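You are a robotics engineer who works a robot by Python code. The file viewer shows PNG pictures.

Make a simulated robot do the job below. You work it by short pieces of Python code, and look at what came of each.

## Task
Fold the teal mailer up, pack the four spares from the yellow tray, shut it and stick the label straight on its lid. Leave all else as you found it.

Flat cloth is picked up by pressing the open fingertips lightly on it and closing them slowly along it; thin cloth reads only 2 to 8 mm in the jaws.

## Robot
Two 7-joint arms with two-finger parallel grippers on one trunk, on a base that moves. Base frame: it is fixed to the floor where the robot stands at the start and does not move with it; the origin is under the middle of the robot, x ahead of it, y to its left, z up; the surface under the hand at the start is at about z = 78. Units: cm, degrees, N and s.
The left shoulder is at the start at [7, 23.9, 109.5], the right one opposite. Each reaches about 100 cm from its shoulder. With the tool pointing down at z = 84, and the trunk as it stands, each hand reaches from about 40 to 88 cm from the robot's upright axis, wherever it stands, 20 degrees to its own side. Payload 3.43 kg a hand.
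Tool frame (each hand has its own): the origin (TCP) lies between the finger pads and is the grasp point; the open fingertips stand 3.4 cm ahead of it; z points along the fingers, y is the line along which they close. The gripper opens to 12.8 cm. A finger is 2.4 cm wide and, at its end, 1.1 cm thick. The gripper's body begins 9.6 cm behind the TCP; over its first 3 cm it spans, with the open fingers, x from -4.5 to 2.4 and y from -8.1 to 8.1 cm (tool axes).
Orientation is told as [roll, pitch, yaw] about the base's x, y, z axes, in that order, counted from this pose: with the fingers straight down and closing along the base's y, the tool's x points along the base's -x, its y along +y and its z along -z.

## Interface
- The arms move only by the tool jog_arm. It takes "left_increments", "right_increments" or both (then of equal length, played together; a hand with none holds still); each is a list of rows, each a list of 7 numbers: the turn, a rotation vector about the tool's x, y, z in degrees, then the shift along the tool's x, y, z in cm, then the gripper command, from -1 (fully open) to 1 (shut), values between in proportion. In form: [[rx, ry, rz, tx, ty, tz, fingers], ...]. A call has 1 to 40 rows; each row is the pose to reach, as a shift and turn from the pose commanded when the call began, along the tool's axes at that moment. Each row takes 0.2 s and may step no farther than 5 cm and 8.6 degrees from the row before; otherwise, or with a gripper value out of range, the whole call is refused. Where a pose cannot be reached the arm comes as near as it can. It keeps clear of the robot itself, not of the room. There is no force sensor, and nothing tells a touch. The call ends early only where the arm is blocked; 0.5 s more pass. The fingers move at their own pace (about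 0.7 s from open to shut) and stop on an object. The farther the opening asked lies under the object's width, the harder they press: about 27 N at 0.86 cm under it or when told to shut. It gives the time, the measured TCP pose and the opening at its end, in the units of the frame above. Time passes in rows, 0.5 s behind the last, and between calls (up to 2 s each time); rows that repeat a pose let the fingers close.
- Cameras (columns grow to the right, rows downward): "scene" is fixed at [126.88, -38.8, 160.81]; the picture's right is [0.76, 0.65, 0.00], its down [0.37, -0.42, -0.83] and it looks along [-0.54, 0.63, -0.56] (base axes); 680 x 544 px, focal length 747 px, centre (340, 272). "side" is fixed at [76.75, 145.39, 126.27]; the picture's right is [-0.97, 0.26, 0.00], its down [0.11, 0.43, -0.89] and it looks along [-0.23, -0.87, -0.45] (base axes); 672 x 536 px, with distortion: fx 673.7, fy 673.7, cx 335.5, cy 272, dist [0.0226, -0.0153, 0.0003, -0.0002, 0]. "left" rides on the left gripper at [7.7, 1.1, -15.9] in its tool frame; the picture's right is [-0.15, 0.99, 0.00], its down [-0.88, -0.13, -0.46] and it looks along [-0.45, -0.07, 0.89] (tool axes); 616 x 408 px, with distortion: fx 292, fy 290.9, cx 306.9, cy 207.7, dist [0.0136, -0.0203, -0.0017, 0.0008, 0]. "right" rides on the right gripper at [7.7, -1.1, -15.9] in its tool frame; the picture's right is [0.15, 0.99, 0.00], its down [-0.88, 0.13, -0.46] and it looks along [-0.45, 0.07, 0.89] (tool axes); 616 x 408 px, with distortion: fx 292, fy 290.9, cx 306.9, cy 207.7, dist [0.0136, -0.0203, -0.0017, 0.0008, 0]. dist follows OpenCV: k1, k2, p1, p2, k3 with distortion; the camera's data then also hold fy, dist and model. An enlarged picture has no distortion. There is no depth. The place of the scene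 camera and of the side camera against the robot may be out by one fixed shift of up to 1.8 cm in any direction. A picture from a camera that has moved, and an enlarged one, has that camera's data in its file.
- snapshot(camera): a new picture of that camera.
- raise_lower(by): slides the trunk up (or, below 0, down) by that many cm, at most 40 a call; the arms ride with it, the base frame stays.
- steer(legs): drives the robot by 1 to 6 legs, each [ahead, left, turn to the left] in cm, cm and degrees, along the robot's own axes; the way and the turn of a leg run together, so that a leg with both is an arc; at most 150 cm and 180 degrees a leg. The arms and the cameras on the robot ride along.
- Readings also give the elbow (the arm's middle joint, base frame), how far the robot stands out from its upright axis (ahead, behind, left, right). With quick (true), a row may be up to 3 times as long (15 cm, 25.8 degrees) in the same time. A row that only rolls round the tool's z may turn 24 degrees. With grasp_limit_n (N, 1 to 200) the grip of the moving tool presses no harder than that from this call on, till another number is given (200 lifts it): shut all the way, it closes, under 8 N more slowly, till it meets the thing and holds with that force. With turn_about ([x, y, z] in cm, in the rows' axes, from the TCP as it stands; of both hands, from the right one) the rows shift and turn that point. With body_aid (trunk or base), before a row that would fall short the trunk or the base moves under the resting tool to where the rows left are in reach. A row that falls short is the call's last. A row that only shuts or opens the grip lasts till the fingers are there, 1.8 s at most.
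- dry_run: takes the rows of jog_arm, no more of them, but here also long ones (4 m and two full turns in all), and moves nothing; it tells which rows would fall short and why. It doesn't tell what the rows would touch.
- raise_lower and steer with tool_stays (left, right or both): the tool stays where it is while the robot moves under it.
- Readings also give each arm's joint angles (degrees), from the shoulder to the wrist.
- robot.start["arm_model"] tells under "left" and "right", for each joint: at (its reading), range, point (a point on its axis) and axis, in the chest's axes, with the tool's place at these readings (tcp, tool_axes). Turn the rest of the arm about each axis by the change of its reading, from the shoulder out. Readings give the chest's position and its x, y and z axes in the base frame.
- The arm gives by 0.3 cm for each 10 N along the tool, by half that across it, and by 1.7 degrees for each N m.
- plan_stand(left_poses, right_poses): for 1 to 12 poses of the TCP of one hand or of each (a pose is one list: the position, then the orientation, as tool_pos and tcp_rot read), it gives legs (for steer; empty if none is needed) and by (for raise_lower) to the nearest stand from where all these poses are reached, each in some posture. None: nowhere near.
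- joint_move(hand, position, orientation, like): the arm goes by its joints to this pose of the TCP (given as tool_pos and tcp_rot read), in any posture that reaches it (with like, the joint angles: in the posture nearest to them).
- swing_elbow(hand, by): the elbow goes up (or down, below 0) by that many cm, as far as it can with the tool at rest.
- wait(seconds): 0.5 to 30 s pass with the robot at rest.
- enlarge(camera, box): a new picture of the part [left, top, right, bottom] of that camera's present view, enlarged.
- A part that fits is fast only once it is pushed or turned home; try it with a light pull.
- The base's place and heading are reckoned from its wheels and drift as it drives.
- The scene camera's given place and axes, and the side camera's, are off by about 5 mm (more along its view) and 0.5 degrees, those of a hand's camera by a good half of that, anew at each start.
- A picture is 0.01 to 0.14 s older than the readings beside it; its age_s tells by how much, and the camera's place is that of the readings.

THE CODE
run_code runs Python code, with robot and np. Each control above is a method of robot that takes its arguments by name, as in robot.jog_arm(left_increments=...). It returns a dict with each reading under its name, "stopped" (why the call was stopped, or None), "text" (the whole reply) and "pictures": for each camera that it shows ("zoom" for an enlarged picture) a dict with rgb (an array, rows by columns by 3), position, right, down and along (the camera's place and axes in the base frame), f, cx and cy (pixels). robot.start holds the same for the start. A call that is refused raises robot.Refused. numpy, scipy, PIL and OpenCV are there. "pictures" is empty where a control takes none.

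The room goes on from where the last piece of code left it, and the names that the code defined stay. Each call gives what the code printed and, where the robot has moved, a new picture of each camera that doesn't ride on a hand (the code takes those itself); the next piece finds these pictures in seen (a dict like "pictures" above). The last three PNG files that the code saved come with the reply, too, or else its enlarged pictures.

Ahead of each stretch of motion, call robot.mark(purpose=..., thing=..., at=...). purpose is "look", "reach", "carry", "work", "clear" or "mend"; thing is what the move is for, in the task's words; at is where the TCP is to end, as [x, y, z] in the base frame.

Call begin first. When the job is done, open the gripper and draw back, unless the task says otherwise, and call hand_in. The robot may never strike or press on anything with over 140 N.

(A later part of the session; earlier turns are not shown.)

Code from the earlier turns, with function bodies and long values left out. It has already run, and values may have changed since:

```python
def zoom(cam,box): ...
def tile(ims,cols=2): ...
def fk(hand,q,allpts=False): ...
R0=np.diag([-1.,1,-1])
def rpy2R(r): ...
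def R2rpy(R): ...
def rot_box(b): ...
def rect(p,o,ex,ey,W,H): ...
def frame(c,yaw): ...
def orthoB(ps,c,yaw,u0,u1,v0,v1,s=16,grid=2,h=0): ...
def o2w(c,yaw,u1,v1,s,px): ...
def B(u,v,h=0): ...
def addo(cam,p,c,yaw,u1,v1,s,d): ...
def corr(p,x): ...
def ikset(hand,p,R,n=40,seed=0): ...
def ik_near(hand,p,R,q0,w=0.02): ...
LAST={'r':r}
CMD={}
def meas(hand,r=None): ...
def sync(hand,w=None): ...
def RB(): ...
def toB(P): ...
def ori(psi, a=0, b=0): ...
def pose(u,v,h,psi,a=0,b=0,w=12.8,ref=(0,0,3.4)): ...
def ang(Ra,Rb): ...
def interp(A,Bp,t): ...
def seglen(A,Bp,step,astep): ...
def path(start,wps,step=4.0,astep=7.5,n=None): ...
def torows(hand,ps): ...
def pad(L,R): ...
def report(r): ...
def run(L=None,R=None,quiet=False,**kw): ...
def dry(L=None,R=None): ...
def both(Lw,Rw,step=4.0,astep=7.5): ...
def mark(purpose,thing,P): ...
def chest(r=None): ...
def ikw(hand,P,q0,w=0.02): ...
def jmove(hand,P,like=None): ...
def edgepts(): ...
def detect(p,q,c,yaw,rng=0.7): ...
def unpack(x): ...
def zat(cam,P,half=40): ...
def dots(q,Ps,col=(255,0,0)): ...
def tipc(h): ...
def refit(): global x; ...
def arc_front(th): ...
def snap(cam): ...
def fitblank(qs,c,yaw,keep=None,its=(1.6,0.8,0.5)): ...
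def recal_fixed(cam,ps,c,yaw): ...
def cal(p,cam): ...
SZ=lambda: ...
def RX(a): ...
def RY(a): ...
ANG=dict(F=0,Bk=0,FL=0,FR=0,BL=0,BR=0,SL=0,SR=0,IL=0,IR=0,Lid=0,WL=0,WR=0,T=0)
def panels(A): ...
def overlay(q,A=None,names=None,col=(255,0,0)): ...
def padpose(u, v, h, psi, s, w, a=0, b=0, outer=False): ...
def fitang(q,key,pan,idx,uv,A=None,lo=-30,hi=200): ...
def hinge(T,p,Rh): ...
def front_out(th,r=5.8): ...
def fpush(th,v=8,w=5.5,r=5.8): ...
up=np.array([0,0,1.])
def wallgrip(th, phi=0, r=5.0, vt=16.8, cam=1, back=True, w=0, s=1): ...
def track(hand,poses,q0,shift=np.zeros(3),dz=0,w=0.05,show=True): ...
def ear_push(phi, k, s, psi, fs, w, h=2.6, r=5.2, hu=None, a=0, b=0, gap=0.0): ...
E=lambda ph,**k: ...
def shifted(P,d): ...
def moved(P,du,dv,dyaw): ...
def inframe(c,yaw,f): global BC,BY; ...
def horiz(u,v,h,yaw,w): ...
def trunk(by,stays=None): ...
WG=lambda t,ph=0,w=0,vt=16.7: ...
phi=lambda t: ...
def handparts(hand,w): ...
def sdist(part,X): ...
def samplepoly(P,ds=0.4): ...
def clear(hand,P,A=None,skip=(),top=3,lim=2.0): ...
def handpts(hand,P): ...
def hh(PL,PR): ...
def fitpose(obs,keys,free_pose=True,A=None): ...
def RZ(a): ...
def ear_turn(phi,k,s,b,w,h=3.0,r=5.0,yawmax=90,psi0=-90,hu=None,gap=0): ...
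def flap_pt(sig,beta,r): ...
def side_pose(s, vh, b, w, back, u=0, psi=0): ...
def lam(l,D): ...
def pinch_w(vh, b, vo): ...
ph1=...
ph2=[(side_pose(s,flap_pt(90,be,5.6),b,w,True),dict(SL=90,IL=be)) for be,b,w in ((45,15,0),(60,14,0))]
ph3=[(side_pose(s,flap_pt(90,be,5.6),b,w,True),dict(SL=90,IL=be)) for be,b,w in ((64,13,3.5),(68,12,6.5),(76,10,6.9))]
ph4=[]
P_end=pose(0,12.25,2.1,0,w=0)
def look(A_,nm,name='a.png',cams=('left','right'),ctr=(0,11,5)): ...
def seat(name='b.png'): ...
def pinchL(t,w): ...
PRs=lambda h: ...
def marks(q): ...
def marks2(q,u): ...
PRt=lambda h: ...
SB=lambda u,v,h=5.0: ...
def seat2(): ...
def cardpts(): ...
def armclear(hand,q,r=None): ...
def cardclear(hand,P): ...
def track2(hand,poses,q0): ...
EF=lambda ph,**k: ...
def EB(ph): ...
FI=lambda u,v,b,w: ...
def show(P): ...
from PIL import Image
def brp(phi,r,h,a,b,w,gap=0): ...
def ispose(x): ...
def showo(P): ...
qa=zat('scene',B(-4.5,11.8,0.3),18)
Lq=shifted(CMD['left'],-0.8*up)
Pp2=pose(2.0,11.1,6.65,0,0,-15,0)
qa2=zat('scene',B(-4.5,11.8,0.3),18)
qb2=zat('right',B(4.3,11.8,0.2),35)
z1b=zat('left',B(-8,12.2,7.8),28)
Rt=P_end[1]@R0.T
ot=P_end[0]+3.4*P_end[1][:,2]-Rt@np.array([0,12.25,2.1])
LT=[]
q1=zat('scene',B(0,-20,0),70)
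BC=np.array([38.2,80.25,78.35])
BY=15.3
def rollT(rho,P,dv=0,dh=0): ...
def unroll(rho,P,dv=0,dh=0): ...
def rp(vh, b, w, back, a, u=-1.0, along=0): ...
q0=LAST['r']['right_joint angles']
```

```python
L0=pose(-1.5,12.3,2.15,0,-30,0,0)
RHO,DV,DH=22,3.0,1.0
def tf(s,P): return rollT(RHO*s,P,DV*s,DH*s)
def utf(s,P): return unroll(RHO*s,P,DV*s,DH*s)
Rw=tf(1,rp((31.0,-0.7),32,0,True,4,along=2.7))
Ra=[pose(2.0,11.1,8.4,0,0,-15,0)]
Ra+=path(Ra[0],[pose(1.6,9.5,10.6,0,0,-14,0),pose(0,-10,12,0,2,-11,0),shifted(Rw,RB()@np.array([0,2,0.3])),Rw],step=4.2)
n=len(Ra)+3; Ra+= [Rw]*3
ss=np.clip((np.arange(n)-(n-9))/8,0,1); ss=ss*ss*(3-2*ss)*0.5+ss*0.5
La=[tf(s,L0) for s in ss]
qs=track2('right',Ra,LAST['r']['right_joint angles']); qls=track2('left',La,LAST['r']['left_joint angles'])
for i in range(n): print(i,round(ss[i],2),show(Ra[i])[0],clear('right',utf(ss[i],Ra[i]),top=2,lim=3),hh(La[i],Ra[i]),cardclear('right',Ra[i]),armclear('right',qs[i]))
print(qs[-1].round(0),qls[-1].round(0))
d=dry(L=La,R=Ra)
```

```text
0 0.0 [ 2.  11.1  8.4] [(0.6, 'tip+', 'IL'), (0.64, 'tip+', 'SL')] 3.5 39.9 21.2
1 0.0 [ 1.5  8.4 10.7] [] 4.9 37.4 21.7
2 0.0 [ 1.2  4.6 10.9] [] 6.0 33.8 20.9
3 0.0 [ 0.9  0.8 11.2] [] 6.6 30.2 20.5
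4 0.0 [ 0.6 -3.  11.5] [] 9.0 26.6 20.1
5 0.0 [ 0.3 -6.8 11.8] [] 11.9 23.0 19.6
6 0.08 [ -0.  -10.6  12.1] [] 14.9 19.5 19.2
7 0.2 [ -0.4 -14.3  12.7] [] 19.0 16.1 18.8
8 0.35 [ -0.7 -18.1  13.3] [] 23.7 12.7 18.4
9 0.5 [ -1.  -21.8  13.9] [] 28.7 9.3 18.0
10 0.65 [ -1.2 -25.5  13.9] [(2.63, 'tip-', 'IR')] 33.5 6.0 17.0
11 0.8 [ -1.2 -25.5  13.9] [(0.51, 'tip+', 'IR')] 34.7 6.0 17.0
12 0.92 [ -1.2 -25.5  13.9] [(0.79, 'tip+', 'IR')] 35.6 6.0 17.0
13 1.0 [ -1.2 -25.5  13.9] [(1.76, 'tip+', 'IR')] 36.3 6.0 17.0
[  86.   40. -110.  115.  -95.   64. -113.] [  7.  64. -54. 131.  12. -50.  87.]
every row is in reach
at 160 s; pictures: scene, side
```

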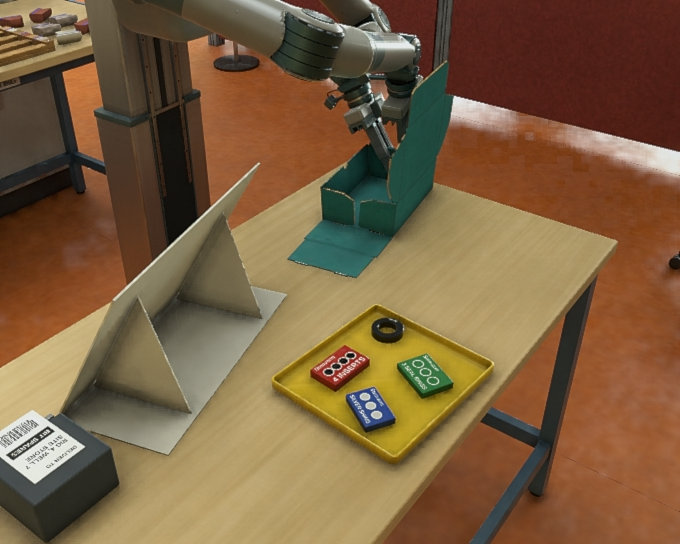

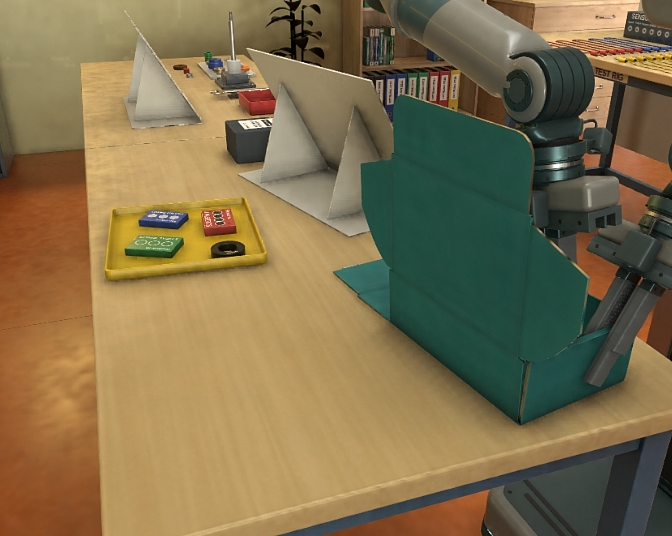

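```python
DV=3.6
def tf(s,P): return rollT(RHO*s,P,DV*min(1,s/0.7),DH*min(1,s/0.5))
def utf(s,P): return unroll(RHO*s,P,DV*min(1,s/0.7),DH*min(1,s/0.5))
La=[tf(s,L0) for s in ss]
print([clear('right',utf(ss[i],Ra[i]),top=1,lim=3) for i in range(9,n)])
mark('reach','right side flap of the mailer',Ra[-1])
r=run(L=La,R=Ra,grasp_limit_n=200)
def overlayT(q,s,A=None,names=None,col=(255,0,0)):
    # overlay with the box tipped by s
    P=utf(s,(np.array(q['position'],float),np.c_[q['right'],q['down'],q['along']],0))
    qq=dict(q); qq['position']=P[0]; qq['right'],qq['down'],qq['along']=P[1].T
    return overlay(qq,A,names,col)
qr=snap('right'); q1=zat('scene',B(0,-12,12),110); q2=zat('side',B(0,0,12),230)
Image.fromarray(tile([overlayT(q1,1),overlayT(q2,1),overlayT(qr,1,names=['base','SR','IR','FR','BR'])])).save('a.png')
```

```text
[[], [(2.53, 'tip+', 'IR')], [(0.88, 'tip+', 'IR')], [(1.65, 'tip+', 'IR')], [(2.35, 'tip+', 'IR')]]
left tip [-1.28 16.93  3.2 ] err [0.2  0.08 0.07] rot err [-0.02 -0.29  0.05] w 0.9 q [6, 65, -54, 131, 11, -50, 88] elb [-29.  55.  35.]
right tip [ -1.51 -25.53  13.91] err [-0.33 -0.01  0.  ] rot err [ 0.28 -0.14 -0.11] w 0.0 q [87, 41, -111, 117, -95, 63, -112] elb [-13. -60.  52.]
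t 163.6 stopped None chest [-6.28, 63.29, 133.54]
at 164 s; pictures: scene, side, a.png
```

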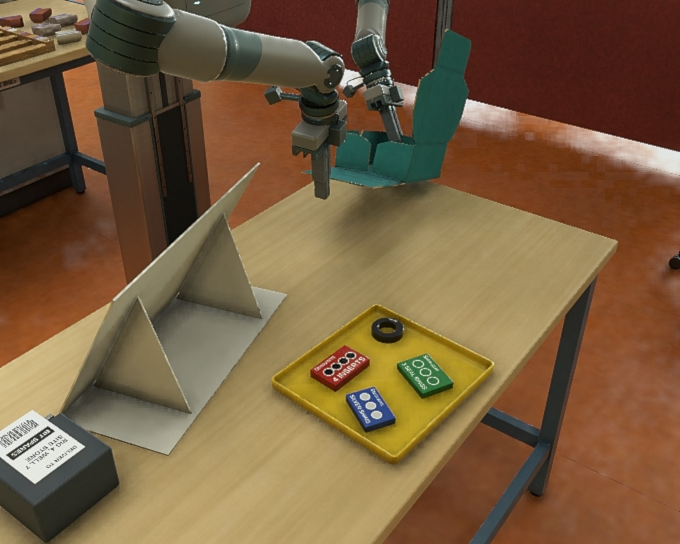

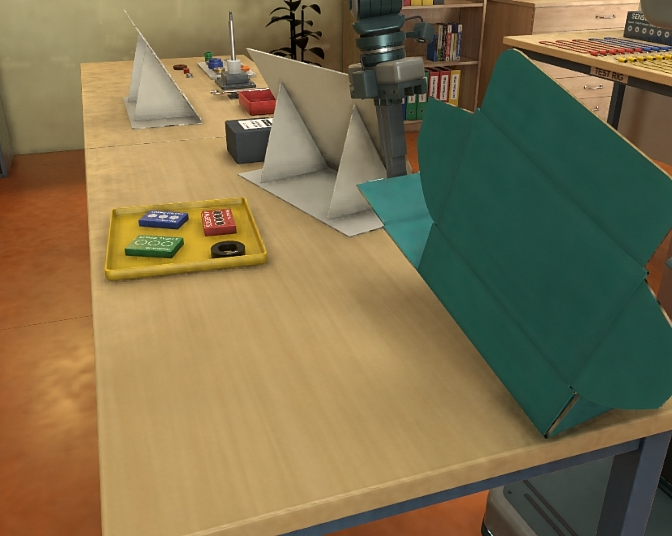

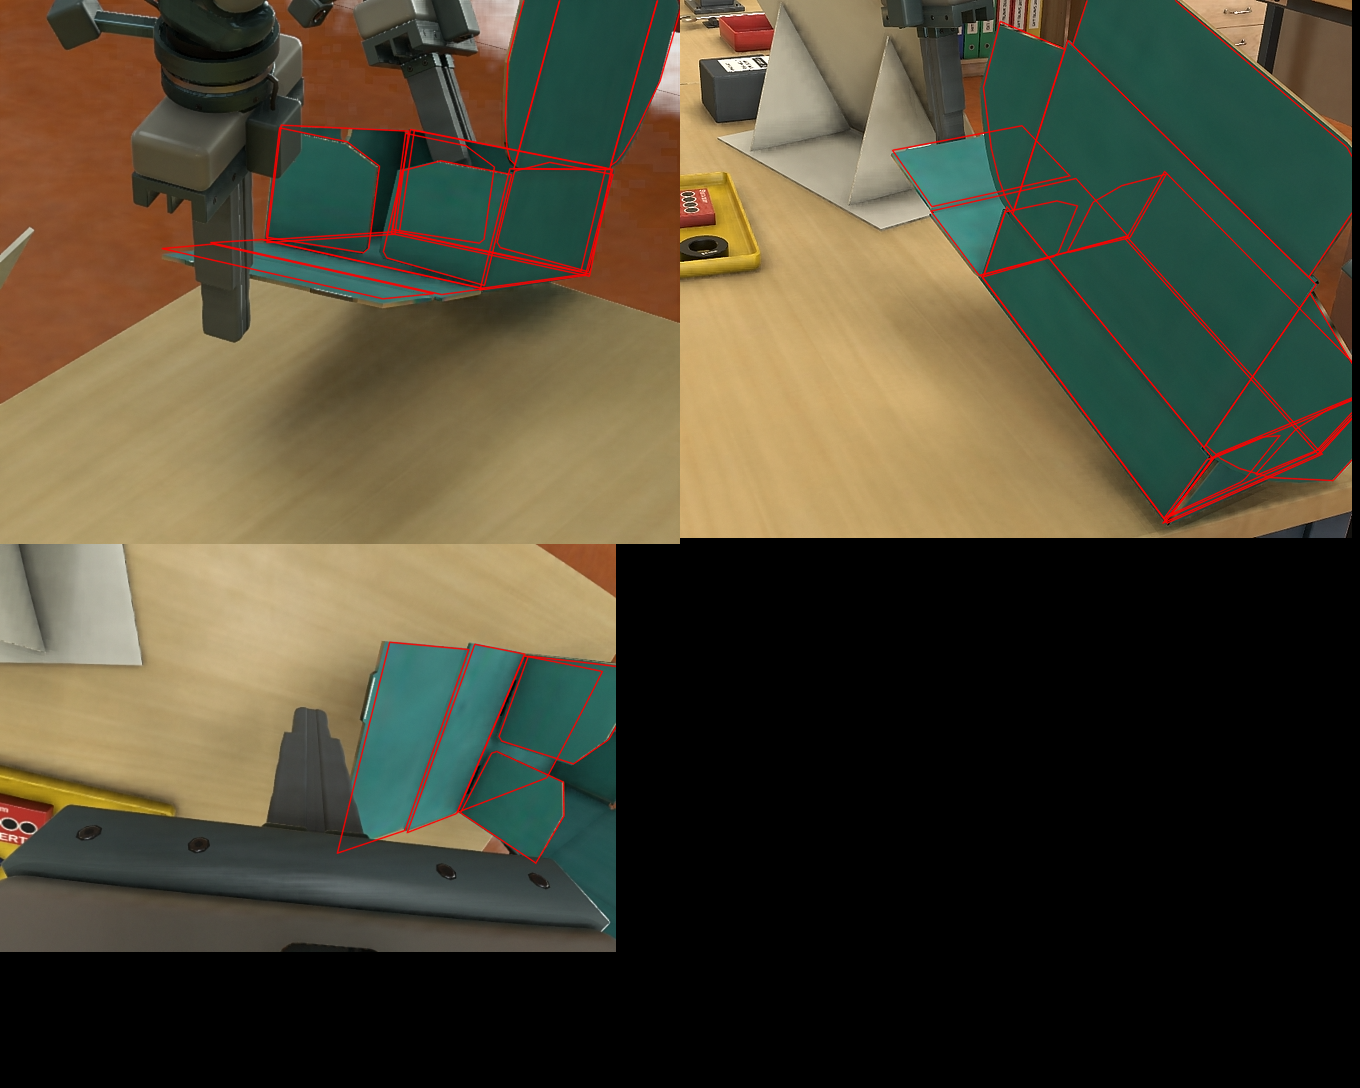

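```python
def edge(sig,be): return flap_pt(sig,be,8.0)
rows=[]  # (rel pose, s, sigma, beta)
rows+=[(rp((30.2,-2.0),32,0,True,4,along=2.7),1,0,0),(rp((29.35,-1.8),32,0,True,4,along=2.7),1,0,0),(rp((29.3,-0.5),32,0,True,4,along=2.7),1,0,0),(rp((29.3,0.9),32,0,True,4,along=2.7),1,2,4)]
for sig,be,b,s,a in [(5,8,32,0.99,4),(10,13,32,0.95,4),(18,18,32,0.88,3),(28,22,31,0.77,2),(38,25,30,0.63,0)]:
    rows.append((rp(edge(sig,be),b,0,True,a,along=2.7),s,sig,be))
for sig,be,b,s,a in [(49,25,29,0.47,-2),(60,25,27,0.31,-6),(71,25,24,0.16,-11),(82,25,20,0.05,-16),(91,25,17,0,-20)]:
    al=np.radians(sig+be); vh=flap_pt(sig,be,5.3)-0.15*np.array([np.sin(al),-np.cos(al)])
    rows.append((rp(vh,b,0,True,a),s,sig,be))
for be,b,w,a in [(45,15,0,-24),(60,14,0,-27),(64,13,3.3,-28),(68,12,6.2,-28),(76,10,6.6,-28)]:
    rows.append((rp(flap_pt(90,be,5.6),b,w,True,a),0,90,be))
for be,b,vo,r_ in [(90,7,13.5,4.7),(103,4,13.15,4.7),(116,2,13.0,4.75),(129,0,12.9,4.8),(142,0,12.85,4.85),(154,0,12.8,4.9),(165,0,12.8,4.9),(174,0,12.75,4.9)]:
    vh=flap_pt(90,be,r_); rows.append((rp(vh,b,pinch_w(vh,b,vo),False,-28),0,90,be))
Pend=rp((12.25-0.31,3.15),0,0.62,False,-28); rows+=[(Pend,0,90,180)]
Rr=[tf(s,P) for P,s,_,_ in rows]; Lr=[tf(s,L0) for _,s,_,_ in rows]
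qs=track2('right',Rr,LAST['r']['right_joint angles'])
pv=CMD['right']
for i,(P,s,sig,be) in enumerate(rows):
    A=dict(ANG,SR=sig,IR=be)
    print(i,s,sig,be,show(P)[0],round(P[2],1),'step',round(np.linalg.norm(Rr[i][0]-pv[0]),1),round(ang(Rr[i][1],pv[1]),1) if 'ang' in globals() and callable(ang) else '',clear('right',P,A,top=3,lim=0.8),hh(Lr[i],Rr[i]),cardclear('right',Rr[i]),armclear('right',qs[i])); pv=Rr[i]
print(qs[-1].round(0))
```

```text
0 1 0 0 [ -1.2 -29.7  -4.8] 0 step 1.7 0.0 [] 35.7 6.6 16.1
1 1 0 0 [ -1.2 -28.8  -4.6] 0 step 0.9 0.0 [(0.45, 'fin+', 'IR')] 34.8 7.3 16.2
2 1 0 0 [ -1.2 -28.8  -3.3] 0 step 1.3 0.0 [(0.21, 'tip+', 'IR')] 34.6 7.9 17.3
3 1 2 4 [ -1.2 -28.8  -1.9] 0 step 1.4 0.0 [(0.14, 'tip+', 'IR')] 34.6 8.5 18.5
4 0.99 5 8 [ -1.2 -28.7  -0.5] 0 step 1.2 0.2 [(0.24, 'tip+', 'IR')] 34.4 9.2 19.5
5 0.95 10 13 [ -1.2 -28.1   1.6] 0 step 1.5 0.9 [(0.27, 'tip+', 'IR')] 33.9 10.1 20.6
6 0.88 18 18 [ -1.1 -26.9   4.4] 0 step 2.0 1.8 [(0.29, 'tip+', 'IR')] 32.5 11.4 21.6
7 0.77 28 22 [ -1.1 -25.1   7.3] 0 step 2.0 1.7 [(0.29, 'tip+', 'IR')] 30.0 13.0 22.2
8 0.63 38 25 [ -1.  -22.7   9.6] 0 step 1.4 2.9 [(0.15, 'tip+', 'IR')] 27.3 13.8 21.7
9 0.47 49 25 [ -1.  -20.6  11.2] 0 step 1.0 3.2 [(0.13, 'tip+', 'IR')] 25.0 13.3 20.3
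10 0.31 60 25 [ -1.  -18.3  12.4] 0 step 1.5 4.3 [(0.13, 'tip+', 'IR')] 22.5 12.9 18.6
11 0.16 71 25 [ -1.  -15.8  13.3] 0 step 1.6 5.0 [(0.15, 'tip+', 'IR')] 20.0 13.2 17.1
12 0.05 82 25 [ -1.  -13.2  13.6] 0 step 1.9 5.2 [(0.16, 'tip+', 'IR')] 17.2 14.9 16.0
13 0 91 25 [ -1.  -11.1  13.5] 0 step 1.9 4.4 [(0.16, 'tip+', 'IR')] 14.2 16.9 15.2
14 0 90 45 [-1.  -9.6 12.9] 0 step 1.7 4.5 [(0.33, 'tip+', 'IR')] 11.8 18.9 14.2
15 0 90 60 [-1.  -8.6 11.8] 0 step 1.6 3.2 [(0.35, 'tip+', 'IR')] 9.9 20.2 12.9
16 0 90 64 [ -1.  -10.   11.1] 3.3 step 1.5 1.4 [(0.36, 'tip+', 'IR')] 10.6 19.1 12.5
17 0 90 68 [ -1.  -11.3  10.5] 6.2 step 1.3 1.0 [(0.36, 'tip+', 'IR')] 11.4 18.2 12.4
18 0 90 76 [ -1.  -11.2   9.8] 6.6 step 0.7 2.0 [(0.37, 'tip+', 'IR')] 10.8 18.8 12.1
19 0 90 90 [ -1.  -10.5   8.8] 6.0 step 1.3 3.0 [(0.4, 'tip+', 'IR')] 9.3 20.4 11.7
20 0 90 103 [ -1.  -10.3   7.9] 5.6 step 1.0 3.0 [(0.42, 'tip+', 'IR'), (0.71, 'tip-', 'SR')] 8.6 21.4 11.5
21 0 90 116 [ -1.  -10.3   6.9] 5.2 step 1.0 2.0 [(0.44, 'tip+', 'IR'), (0.56, 'tip-', 'SR')] 8.2 22.0 11.1
22 0 90 129 [ -1.  -10.6   6. ] 4.7 step 0.9 2.0 [(0.42, 'tip+', 'IR'), (0.52, 'tip-', 'SR')] 8.1 22.4 10.8
23 0 90 142 [ -1.  -10.9   5.1] 4.0 step 0.9 0.0 [(0.41, 'tip+', 'IR'), (0.47, 'tip-', 'SR'), (0.75, 'tip-', 'FR')] 8.4 22.2 10.3
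24 0 90 154 [ -1.  -11.3   4.4] 3.1 step 0.8 0.0 [(0.41, 'tip+', 'IR'), (0.42, 'fin-', 'SR'), (0.7, 'fin-', 'FR')] 8.8 21.8 9.9
25 0 90 165 [ -1.  -11.7   4. ] 2.2 step 0.6 0.0 [(0.41, 'tip+', 'IR'), (0.42, 'fin-', 'SR'), (0.69, 'fin-', 'FR')] 9.2 21.4 9.7
26 0 90 174 [ -1.  -12.    3.8] 1.4 step 0.4 0.0 [(0.37, 'fin-', 'SR'), (0.41, 'tip+', 'IR'), (0.64, 'fin-', 'FR')] 9.5 21.1 9.6
27 0 90 180 [ -1.  -12.2   3.7] 0.6 step 0.2 0.0 [(0.11, 'tip+', 'FR'), (0.18, 'fin-', 'SR'), (0.28, 'tip+', 'IR')] 9.7 20.9 9.5
[  67.   17. -116.  120. -153.   85.  -70.]
at 164 s; pictures: none, as the robot has not moved
```

```python
mark('work','right side wall of the mailer',Rr[14])
r=run(L=Lr[:15],R=Rr[:15])
print(armclear('right',r['right_joint angles']))
ANG['SR']=90; ANG['IR']=45
qr=snap('right'); q1=zat('scene',B(0,-10,8),90); q2=zat('side',B(0,0,12),230); ql=snap('left')
Image.fromarray(tile([overlay(q1),overlay(q2),overlay(qr,names=['base','SR','IR','F']),overlay(ql,names=['base','SR','IR','F'])])).save('a.png')
```

```text
left tip [-1.51 12.38  2.34] err [-0.01  0.1   0.19] rot err [-0.26 -0.1  -0.25] w 0.9 q [16, 46, -63, 133, 5, -90, 77] elb [-24.  45.  25.]
right tip [-1.48 -9.53 12.71] err [-0.5   0.08 -0.18] rot err [ 0.11 -0.28 -0.07] w 0.0 q [74, 24, -108, 131, -146, 76, -67] elb [ -8. -49.  43.]
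t 167.2 stopped None chest [-6.17, 63.21, 133.42]
14.5
at 167 s; pictures: scene, side, a.png
```

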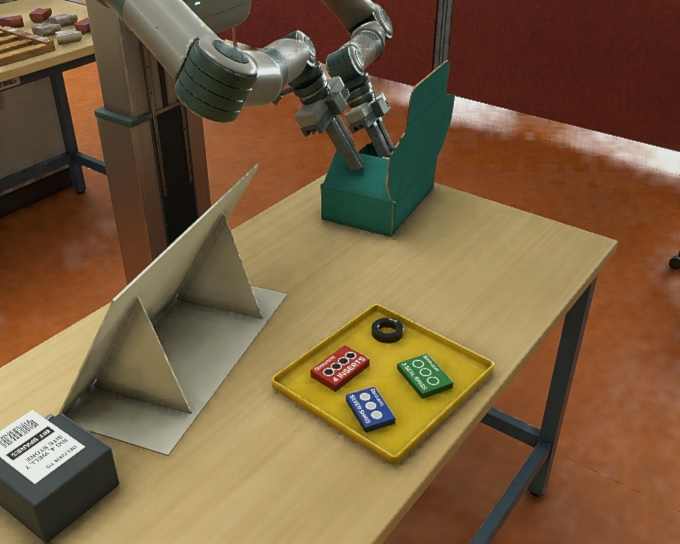

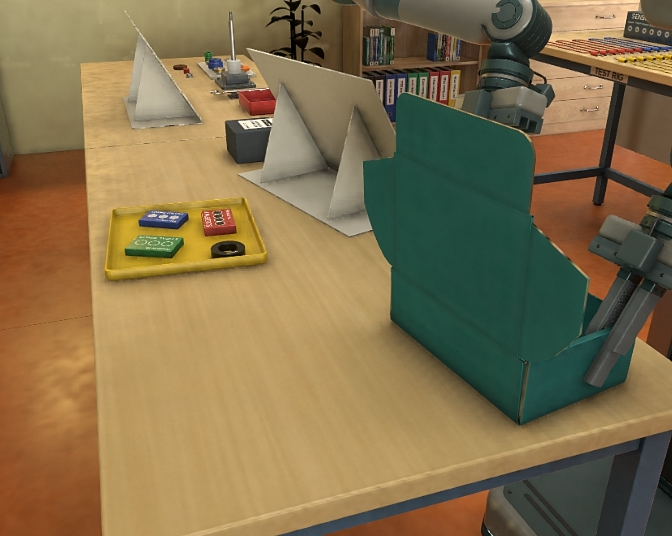

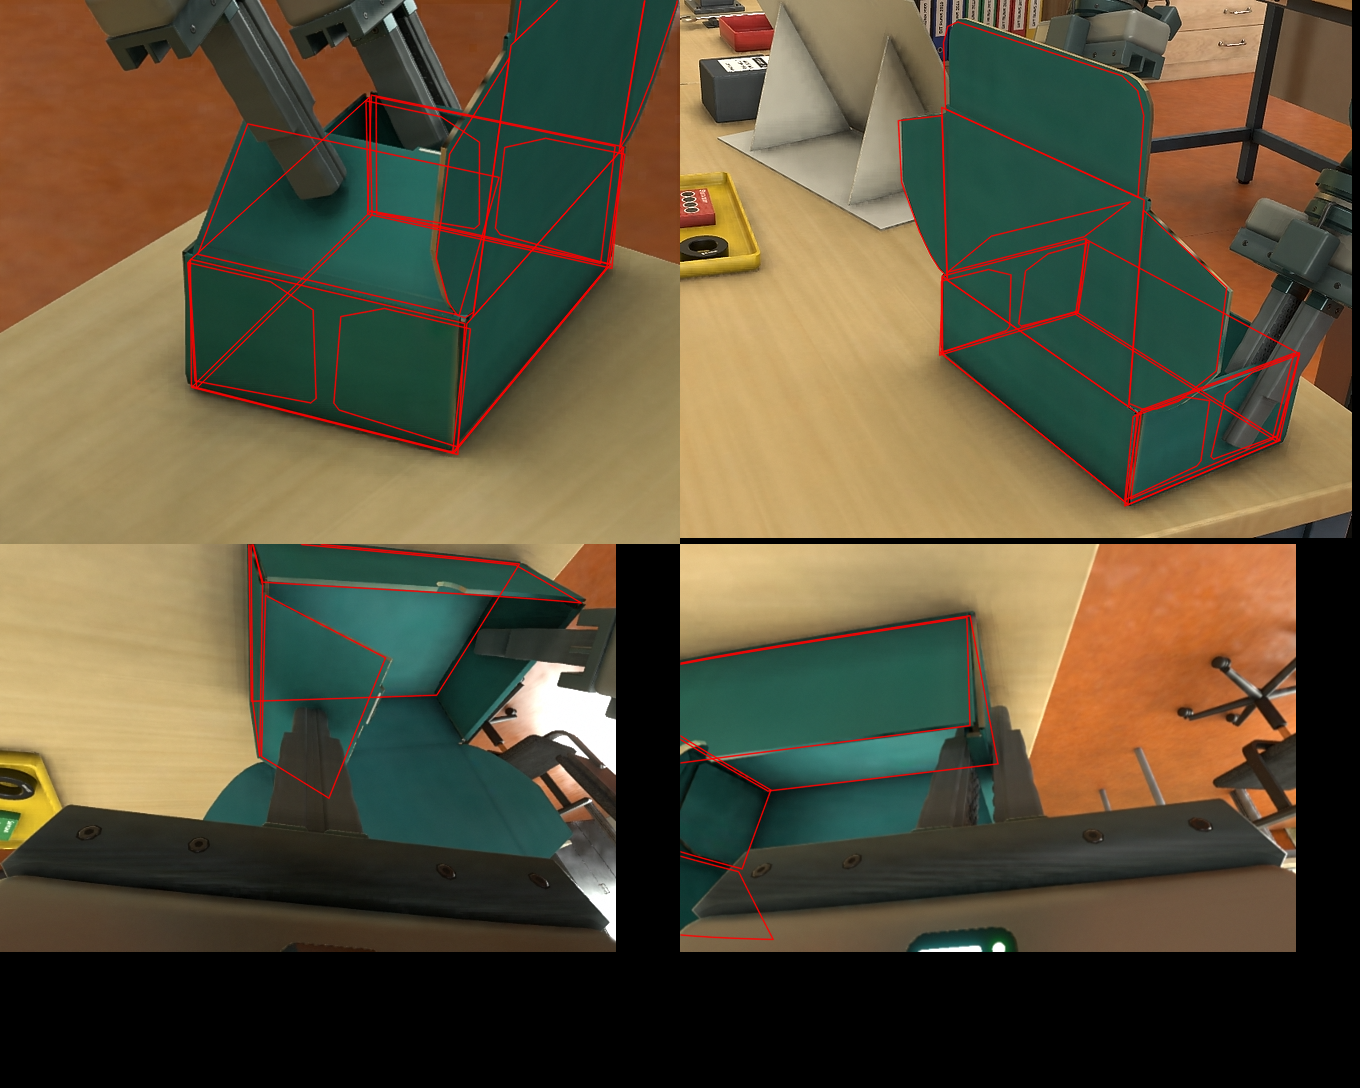

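```python
d=dry(R=Rr[15:])
if 'every row' in d['text']:
    mark('work','right roll-over of the mailer',Rr[-1])
    r=run(R=Rr[15:])
    print(armclear('right',r['right_joint angles']))
    ANG['IR']=180
    qr=snap('right'); q1=zat('scene',B(0,-10,8),90); ql=snap('left'); zl=zat('left',B(3,-12,2),60)
    Image.fromarray(tile([overlay(q1),zl['rgb'],overlay(qr,names=['base','SR','IR','F']),zat('right',B(-8,-12.2,7.8),35)['rgb']])).save('a.png')
```

```text
every row is in reach
STOPPED time_s: 169.5
left_tool_pos: [32.13, 91.46, 83.56]
left_tcp_rot: [-0.3, -30.0, 15.5]
left_width: 0.91
left_joint angles: [16.6, 45.3, -62.4, 132.9, 5.3, -89.7, 76.9]
left_elbow: [3.53, 117.62, 102.55]
right_tool_pos: [38.34, 69.19, 89.79]
right_tcp_rot: [-3.2, -29.9, 16.7]
right_width: 3.95
right_joint angles: [71.4, 13.1, -114.4, 125.1, -148.6, 93.1, -66.6]
right_elbow: [44.16, 39.1, 118.96]
right joints allow a turn about the tool's z of: [270.0, -140.0]
trunk travel left (down, up): [-81.6, 12.4]
robot x, y, heading: [-6.65, 62.9, 8.0]
stands out: [55.5, 29.9, 60.6, 38.7]
chest position: [-6.34, 63.34, 133.34]
chest axes: [[0.9902, 0.1393, -0.0023], [-0.1393, 0.9902, -0.0013], [0.002, 0.0016, 1.0]]
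stopped in row 10 (right hand): the arm was blocked; the commanded pose is now the measured one
left tip [-1.2  12.4   2.27] err [0.3  0.11 0.12] rot err [-0.26 -0.    0.05] w 0.91 q [17, 45, -62, 133, 5, -90, 77] elb [-24.  45.  24.]
right tip [ -1.09 -10.85   8.5 ] err [-0.19  1.55  4.72] rot err [-2.78 -1.93 -0.15] w 3.95 q [71, 13, -114, 125, -149, 93, -67] elb [ -5. -41.  41.]
t 169.5 stopped stopped in row 10 (right hand): the arm was blocked; the commanded pose is now the measured one chest [-6.34, 63.34, 133.34]
12.8
at 170 s; pictures: scene, side, a.png
```

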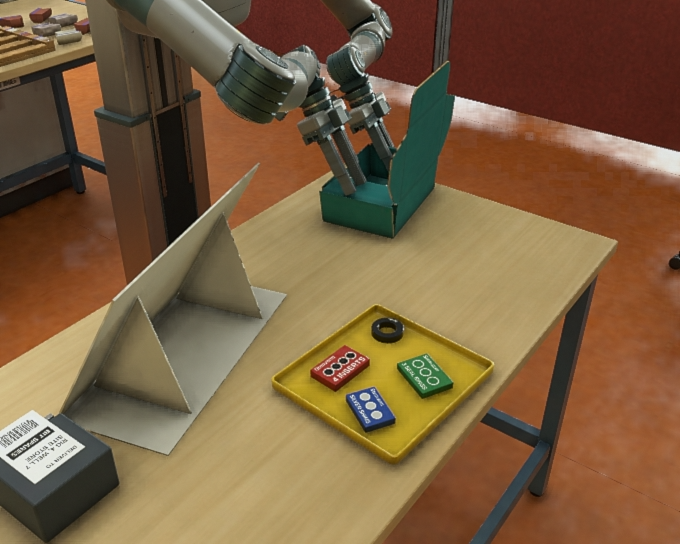

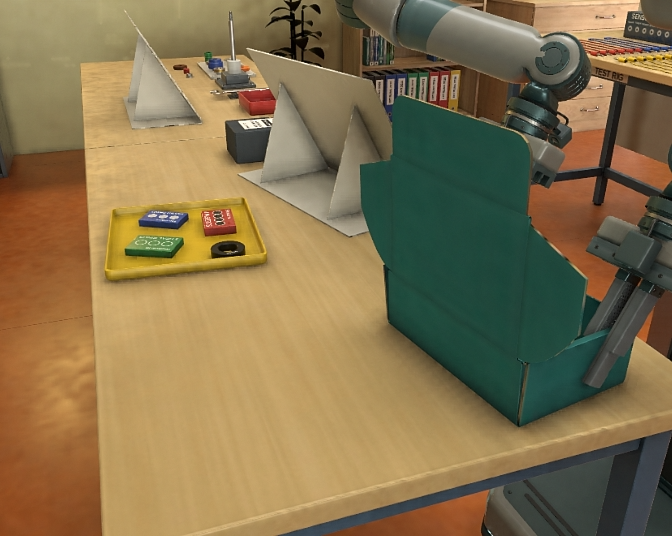

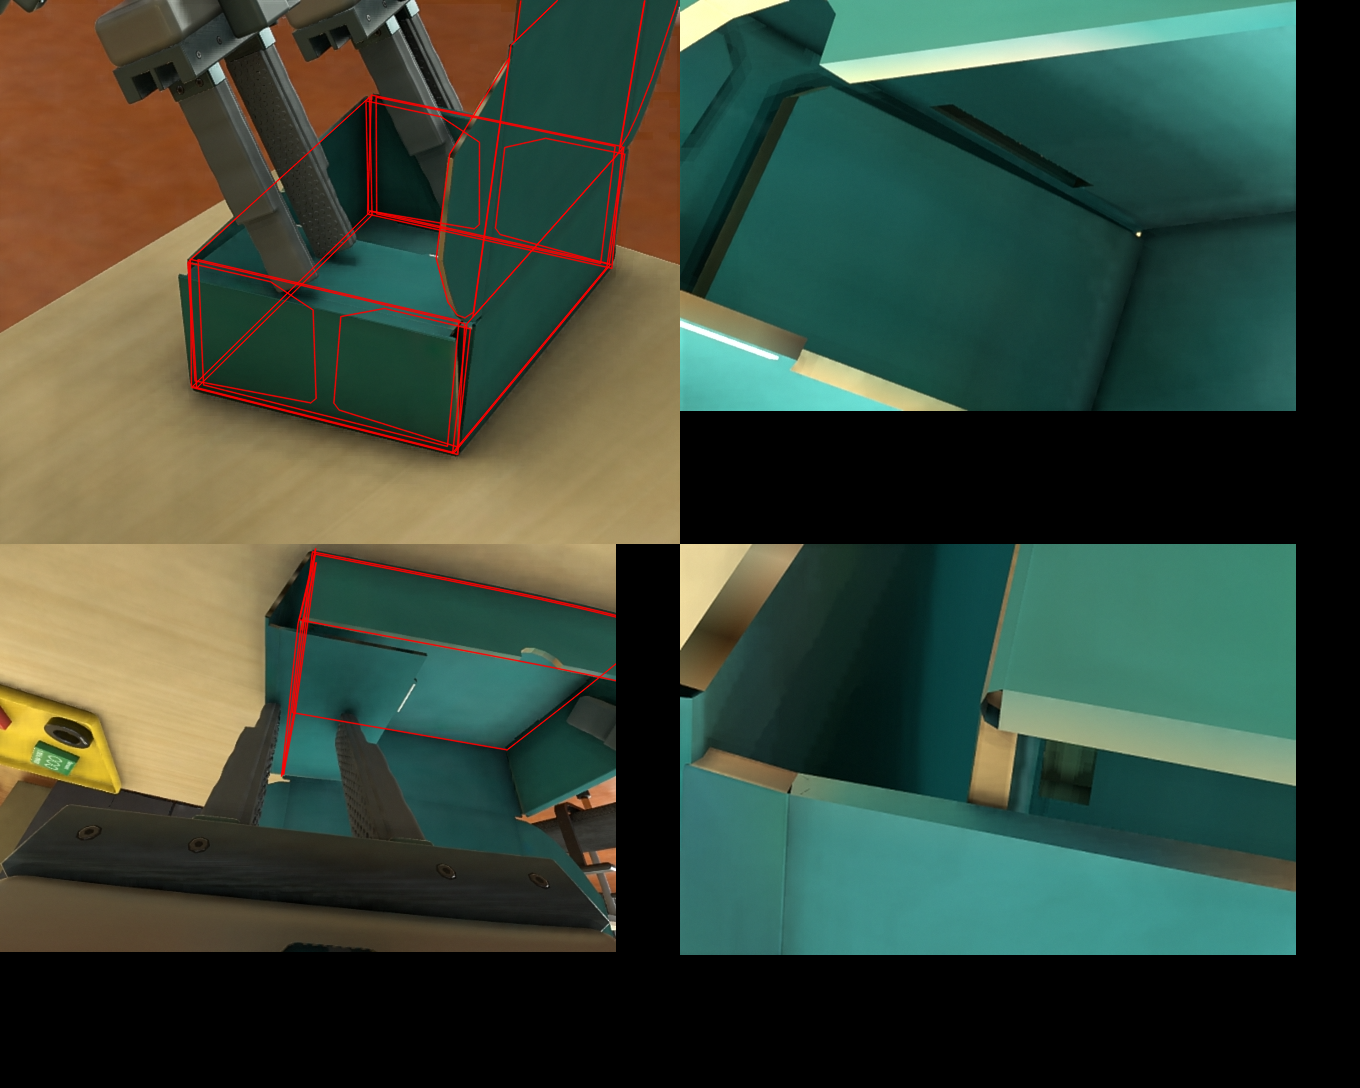

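```python
sync('right',3.95)
qr=snap('right'); q1=zat('scene',B(0,-11,7),60); ql=snap('left')
y=fitpose([(qr,'SR',1,(268,73)),(qr,'IR',1,(427,111)),(qr,None,(-8.3,-12.6,-0.15),(314,7))],['SR','IR'],A=dict(ANG,SR=78,IR=100),free_pose=False)
A=dict(ANG,SR=y[3],IR=y[4])
Image.fromarray(tile([overlay(q1,A,names=['SR','IR','Bk','F']),q1['rgb'],overlay(qr,A,names=['base','SR','IR','F']),overlay(zat('side',B(0,0,12),230),A)])).save('a.png')
print([toB(p) for p in tipc('right')]); print(panels(A)['IR'],panels(A)['SR'])
```

```text
[  0.     0.     0.    80.49 100.85] [ 0.21 -0.1  -0.18  0.04 -0.19 -0.35]
[array([ -0.05, -12.8 ,   9.19]), array([ -2.13, -12.85,   7.99]), array([-0.04, -8.86,  9.  ]), array([-2.12, -8.91,  7.8 ])]
[[ -7.9  -13.59   8.17]
 [ -7.6   -5.59   7.99]
 [  7.6   -5.59   7.99]
 [  7.9  -13.59   8.17]] [[ -8.3  -12.38  -0.14]
 [ -8.3  -13.75   7.99]
 [  8.3  -13.75   7.99]
 [  8.3  -12.38  -0.14]]
at 170 s; pictures: a.png
```

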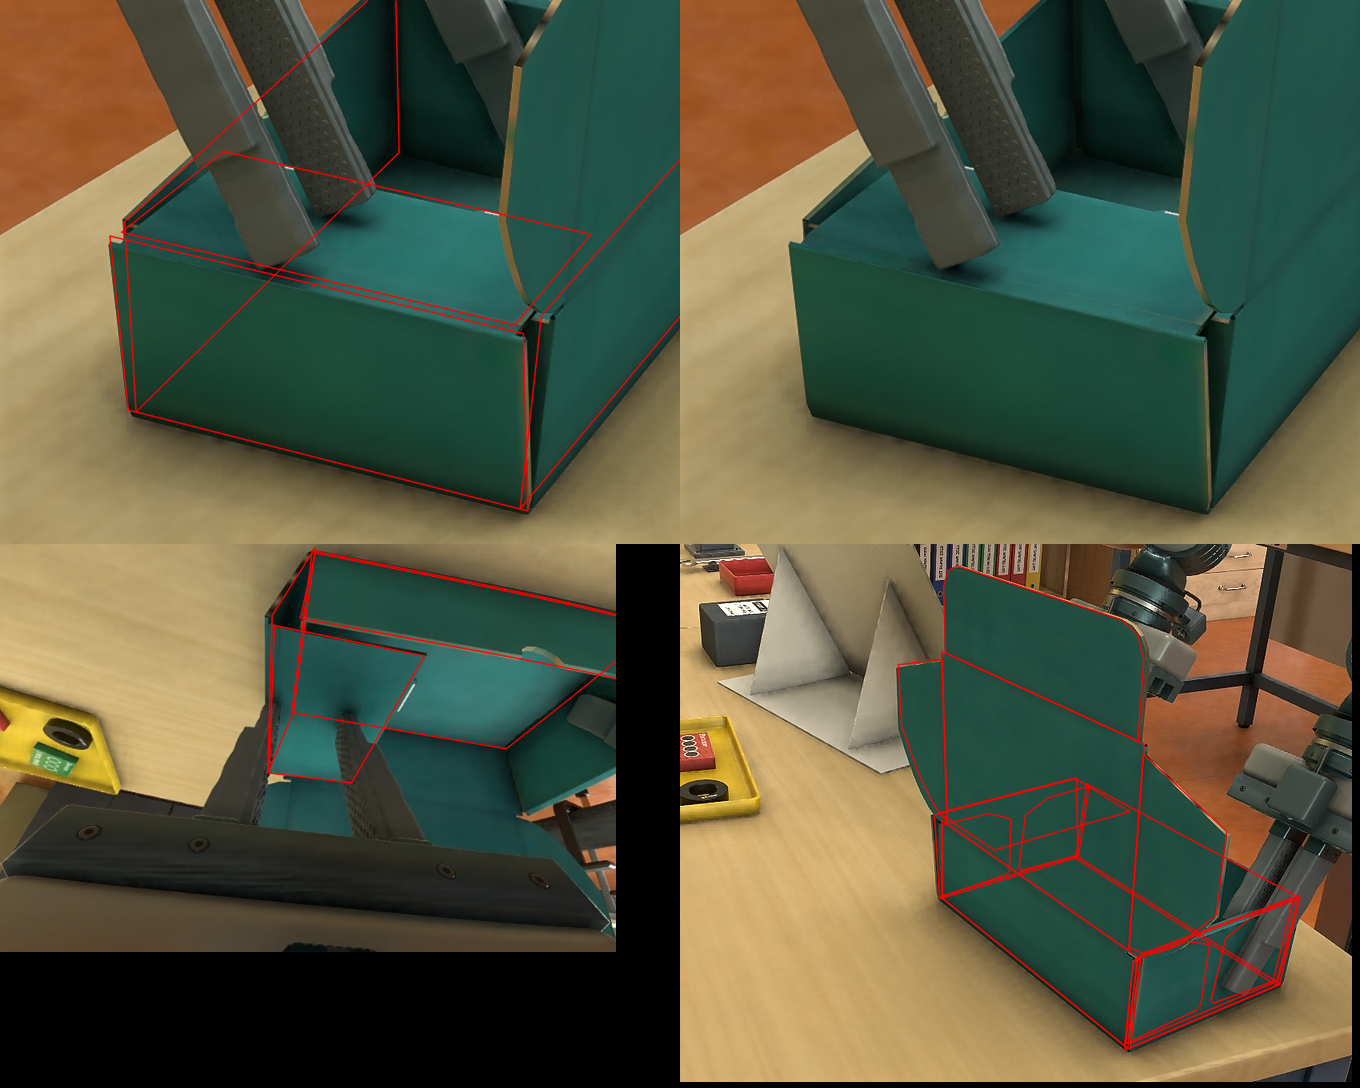

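```python
a_=-28
def rq(v,h,b,w): return rp((v,h),b,w,False,a_)
M1=[rq(8.9,8.5,2,4.0),rq(8.8,8.8,2,5.6),rq(8.8,8.8,2,7.2),rq(8.8,8.8,4,7.4),rq(8.8,8.7,10,7.4),rq(8.7,8.55,16,7.3)]
for v,vo in ((8.5,14.6),(8.0,13.8),(7.55,13.15),(7.25,12.75)):
    M1.append(rq(v,8.4,16,pinch_w((v,8.4),16,vo)))
for P in M1: print(show(P), [toB(P[0]+P[1]@[1.2,s*P[2]/2,3.4]).round(2) for s in (-1,1)],cardclear('right',P))
qs=track2('right',M1,LAST['r']['right_joint angles']); print([armclear('right',q) for q in qs])
mark('mend','right side wall of the mailer',M1[-1])
r=run(R=M1)
qr=snap('right'); q1=zat('scene',B(0,-11,7),60)
A=dict(ANG,SR=90,IR=90)
Image.fromarray(tile([overlay(q1,A,names=['SR','IR','Bk','F']),q1['rgb'],overlay(qr,A,names=['base','SR','IR','F']),zat('right',B(-8,-12.2,7.8),35)['rgb']])).save('a.png')
```

```text
(array([ -1. , -10.9,   9. ]), array([ 0.47,  0.03, -0.88]), array([-0.  ,  1.  ,  0.03]), 4.0) [array([ -2.06, -12.9 ,   8.36]), array([-2.06, -8.9 ,  8.5 ])] 21.4
(array([ -1. , -11.6,   9.3]), array([ 0.47,  0.03, -0.88]), array([-0.  ,  1.  ,  0.03]), 5.6) [array([ -2.06, -14.4 ,   8.6 ]), array([-2.06, -8.8 ,  8.8 ])] 20.7
(array([ -1. , -12.4,   9.2]), array([ 0.47,  0.03, -0.88]), array([-0.  ,  1.  ,  0.03]), 7.2) [array([ -2.06, -16.  ,   8.55]), array([-2.06, -8.8 ,  8.8 ])] 19.9
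(array([ -1. , -12.5,   9.1]), array([ 0.47,  0.06, -0.88]), array([0.  , 1.  , 0.07]), 7.4) [array([ -2.06, -16.18,   8.28]), array([-2.06, -8.8 ,  8.8 ])] 19.2
(array([ -1. , -12.5,   8.6]), array([ 0.47,  0.15, -0.87]), array([0.  , 0.98, 0.17]), 7.4) [array([ -2.06, -16.09,   7.42]), array([-2.06, -8.8 ,  8.7 ])] 17.5
(array([ -1. , -12.4,   8.1]), array([ 0.47,  0.24, -0.85]), array([-0.  ,  0.96,  0.28]), 7.3) [array([ -2.06, -15.72,   6.54]), array([-2.06, -8.7 ,  8.55])] 16.1
(array([ -1. , -11.5,   8.1]), array([ 0.47,  0.24, -0.85]), array([-0.  ,  0.96,  0.28]), 5.9) [array([ -2.06, -14.14,   6.78]), array([-2.06, -8.5 ,  8.4 ])] 17.0
(array([ -1. , -10.8,   8.2]), array([ 0.47,  0.24, -0.85]), array([-0.  ,  0.96,  0.28]), 5.6) [array([ -2.06, -13.36,   6.86]), array([-2.06, -8.  ,  8.4 ])] 17.6
(array([ -1. , -10.3,   8.2]), array([ 0.47,  0.24, -0.85]), array([-0.  ,  0.96,  0.28]), 5.4) [array([ -2.06, -12.72,   6.92]), array([-2.06, -7.55,  8.4 ])] 18.2
(array([-1. , -9.9,  8.2]), array([ 0.47,  0.24, -0.85]), array([-0.  ,  0.96,  0.28]), 5.3) [array([ -2.06, -12.33,   6.94]), array([-2.06, -7.25,  8.4 ])] 18.5
[12.8, 13.0, 13.0, 12.7, 11.8, 11.0, 10.9, 10.9, 10.8, 10.8]
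left tip [-1.25 12.42  2.27] err [0.25 0.13 0.12] rot err [-0.17 -0.    0.1 ] w 0.9 q [16, 45, -62, 133, 5, -90, 77] elb [-24.  45.  24.]
right tip [ -1.   -10.19   8.26] err [ 0.01 -0.28  0.04] rot err [ 0.94  0.19 -0.11] w 5.36 q [68, 26, -111, 128, -158, 73, -66] elb [ -9. -50.  39.]
t 172.4 stopped None chest [-6.22, 63.34, 133.57]
at 172 s; pictures: scene, side, a.png
```

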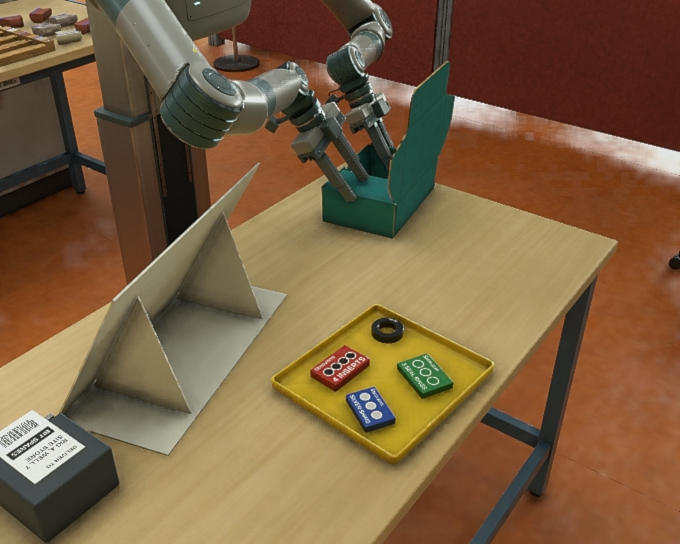

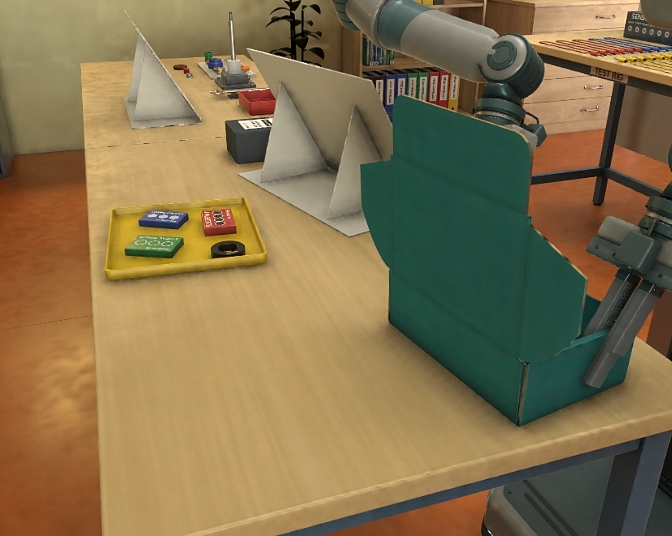

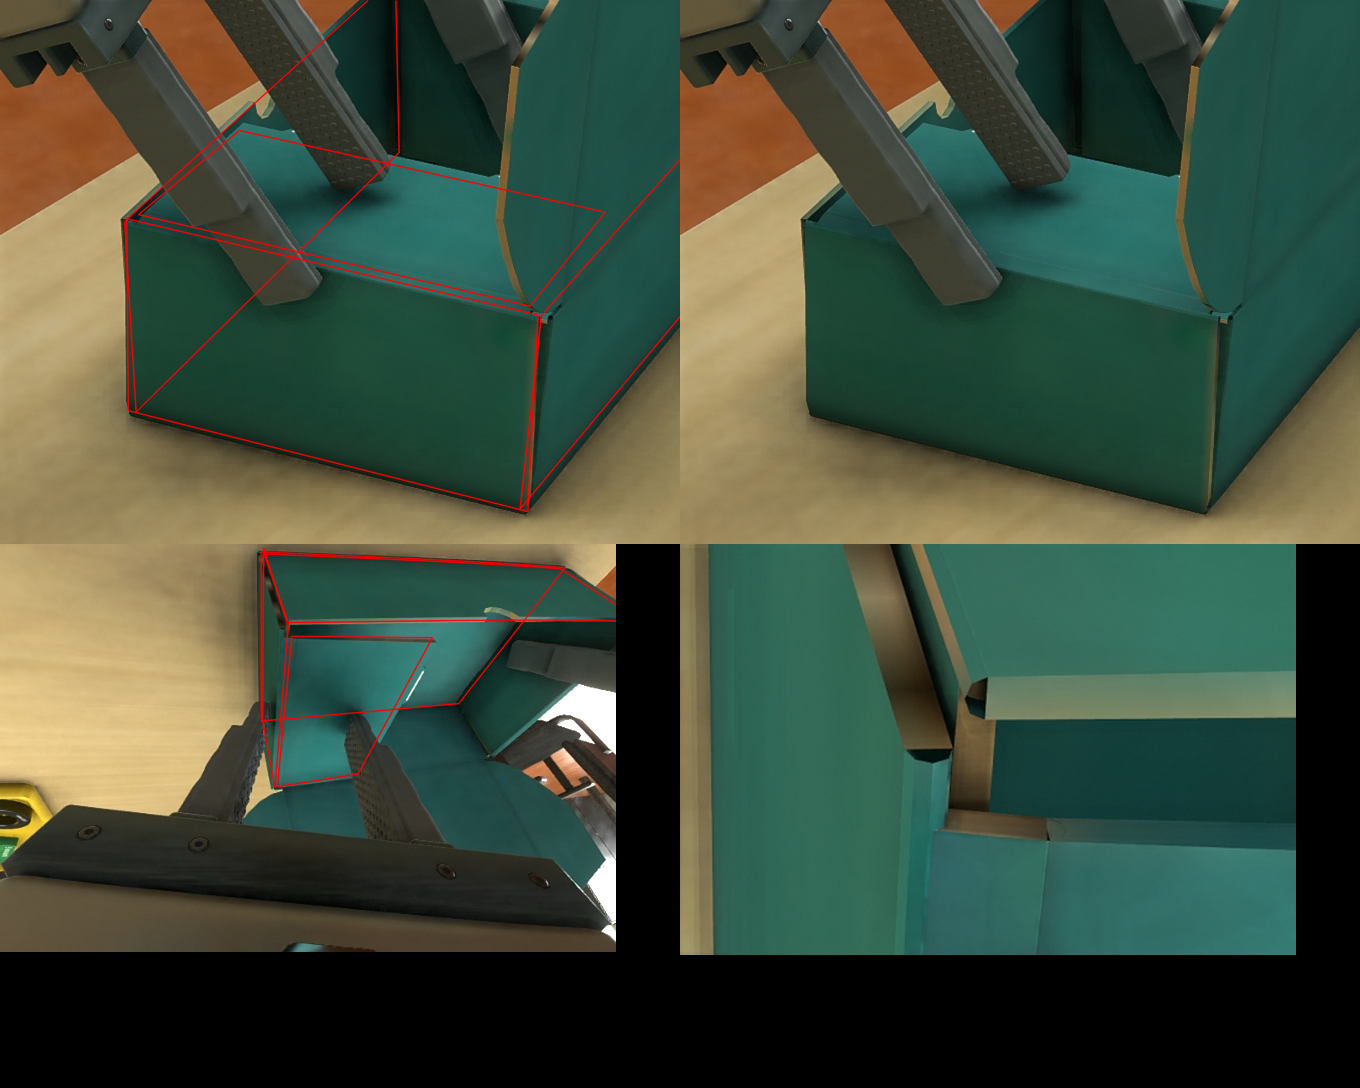

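```python
M2=[]
for g,b in [(0,15),(8,13),(17,11),(27,8),(38,5),(50,2),(62,0),(74,0),(84,0)]:
    t=np.radians(g); vh=np.array([12.25,7.95])+4.7*np.array([-np.cos(t),-np.sin(t)])+0.2*np.array([-np.sin(t),np.cos(t)])
    M2.append(rq(vh[0],vh[1],b,pinch_w(vh,b,13.02)))
Pend=rq(12.55-0.31,3.2,0,0.62); M2+=[Pend]
for P in M2: print(show(P), [toB(P[0]+P[1]@[1.2,s*P[2]/2,3.4]).round(2) for s in (-1,1)])
mark('work','right roll-over of the mailer',M2[4])
r=run(R=M2[:5])
qr=snap('right'); q1=zat('scene',B(0,-11,7),60)
A=dict(ANG,SR=90,IR=128)
Image.fromarray(tile([q1['rgb'],zat('left',B(3,-12,4),70)['rgb'],overlay(qr,A,names=['base','SR','IR','F']),zat('right',B(-8,-12.2,7.8),35)['rgb']])).save('a.png')
```

```text
(array([ -1. , -10.2,   8. ]), array([ 0.47,  0.23, -0.85]), array([-0.  ,  0.97,  0.26]), 5.3) [array([ -2.06, -12.64,   6.79]), array([-2.06, -7.55,  8.15])]
(array([ -1. , -10.2,   7.5]), array([ 0.47,  0.2 , -0.86]), array([0.  , 0.97, 0.22]), 5.2) [array([ -2.06, -12.59,   6.33]), array([-2.06, -7.57,  7.49])]
(array([ -1. , -10.2,   6.8]), array([ 0.47,  0.17, -0.87]), array([-0.  ,  0.98,  0.19]), 5.0) [array([ -2.06, -12.56,   5.82]), array([-2.06, -7.7 ,  6.77])]
(array([ -1. , -10.4,   6.2]), array([ 0.47,  0.12, -0.87]), array([-0.  ,  0.99,  0.14]), 4.7) [array([ -2.06, -12.62,   5.34]), array([-2.06, -7.97,  5.99])]
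(array([ -1. , -10.6,   5.6]), array([ 0.47,  0.08, -0.88]), array([0.  , 1.  , 0.09]), 4.3) [array([ -2.06, -12.73,   4.84]), array([-2.06, -8.42,  5.21])]
(array([ -1., -11.,   5.]), array([ 0.47,  0.03, -0.88]), array([-0.  ,  1.  ,  0.03]), 3.8) [array([ -2.06, -12.89,   4.35]), array([-2.06, -9.08,  4.48])]
(array([ -1. , -11.4,   4.5]), array([ 0.47,  0.  , -0.88]), array([0., 1., 0.]), 3.2) [array([ -2.06, -13.02,   3.89]), array([-2.06, -9.87,  3.89])]
(array([ -1. , -11.9,   4.1]), array([ 0.47,  0.  , -0.88]), array([0., 1., 0.]), 2.3) [array([ -2.06, -13.02,   3.49]), array([ -2.06, -10.76,   3.49])]
(array([ -1. , -12.3,   3.9]), array([ 0.47,  0.  , -0.88]), array([0., 1., 0.]), 1.5) [array([ -2.06, -13.02,   3.3 ]), array([ -2.06, -11.56,   3.3 ])]
(array([ -1. , -12.5,   3.8]), array([ 0.47,  0.  , -0.88]), array([0., 1., 0.]), 0.6) [array([ -2.06, -12.86,   3.2 ]), array([ -2.06, -12.24,   3.2 ])]
left tip [-1.25 12.34  2.18] err [0.25 0.05 0.03] rot err [-0.26 -0.    0.15] w 0.91 q [16, 45, -62, 133, 5, -90, 77] elb [-24.  45.  25.]
right tip [ -0.91 -10.61   5.6 ] err [ 0.09 -0.05  0.01] rot err [1.28 0.12 0.03] w 4.12 q [68, 19, -114, 124, -154, 82, -68] elb [ -8. -46.  38.]
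t 173.9 stopped None chest [-6.26, 63.38, 133.58]
at 174 s; pictures: scene, side, a.png
```

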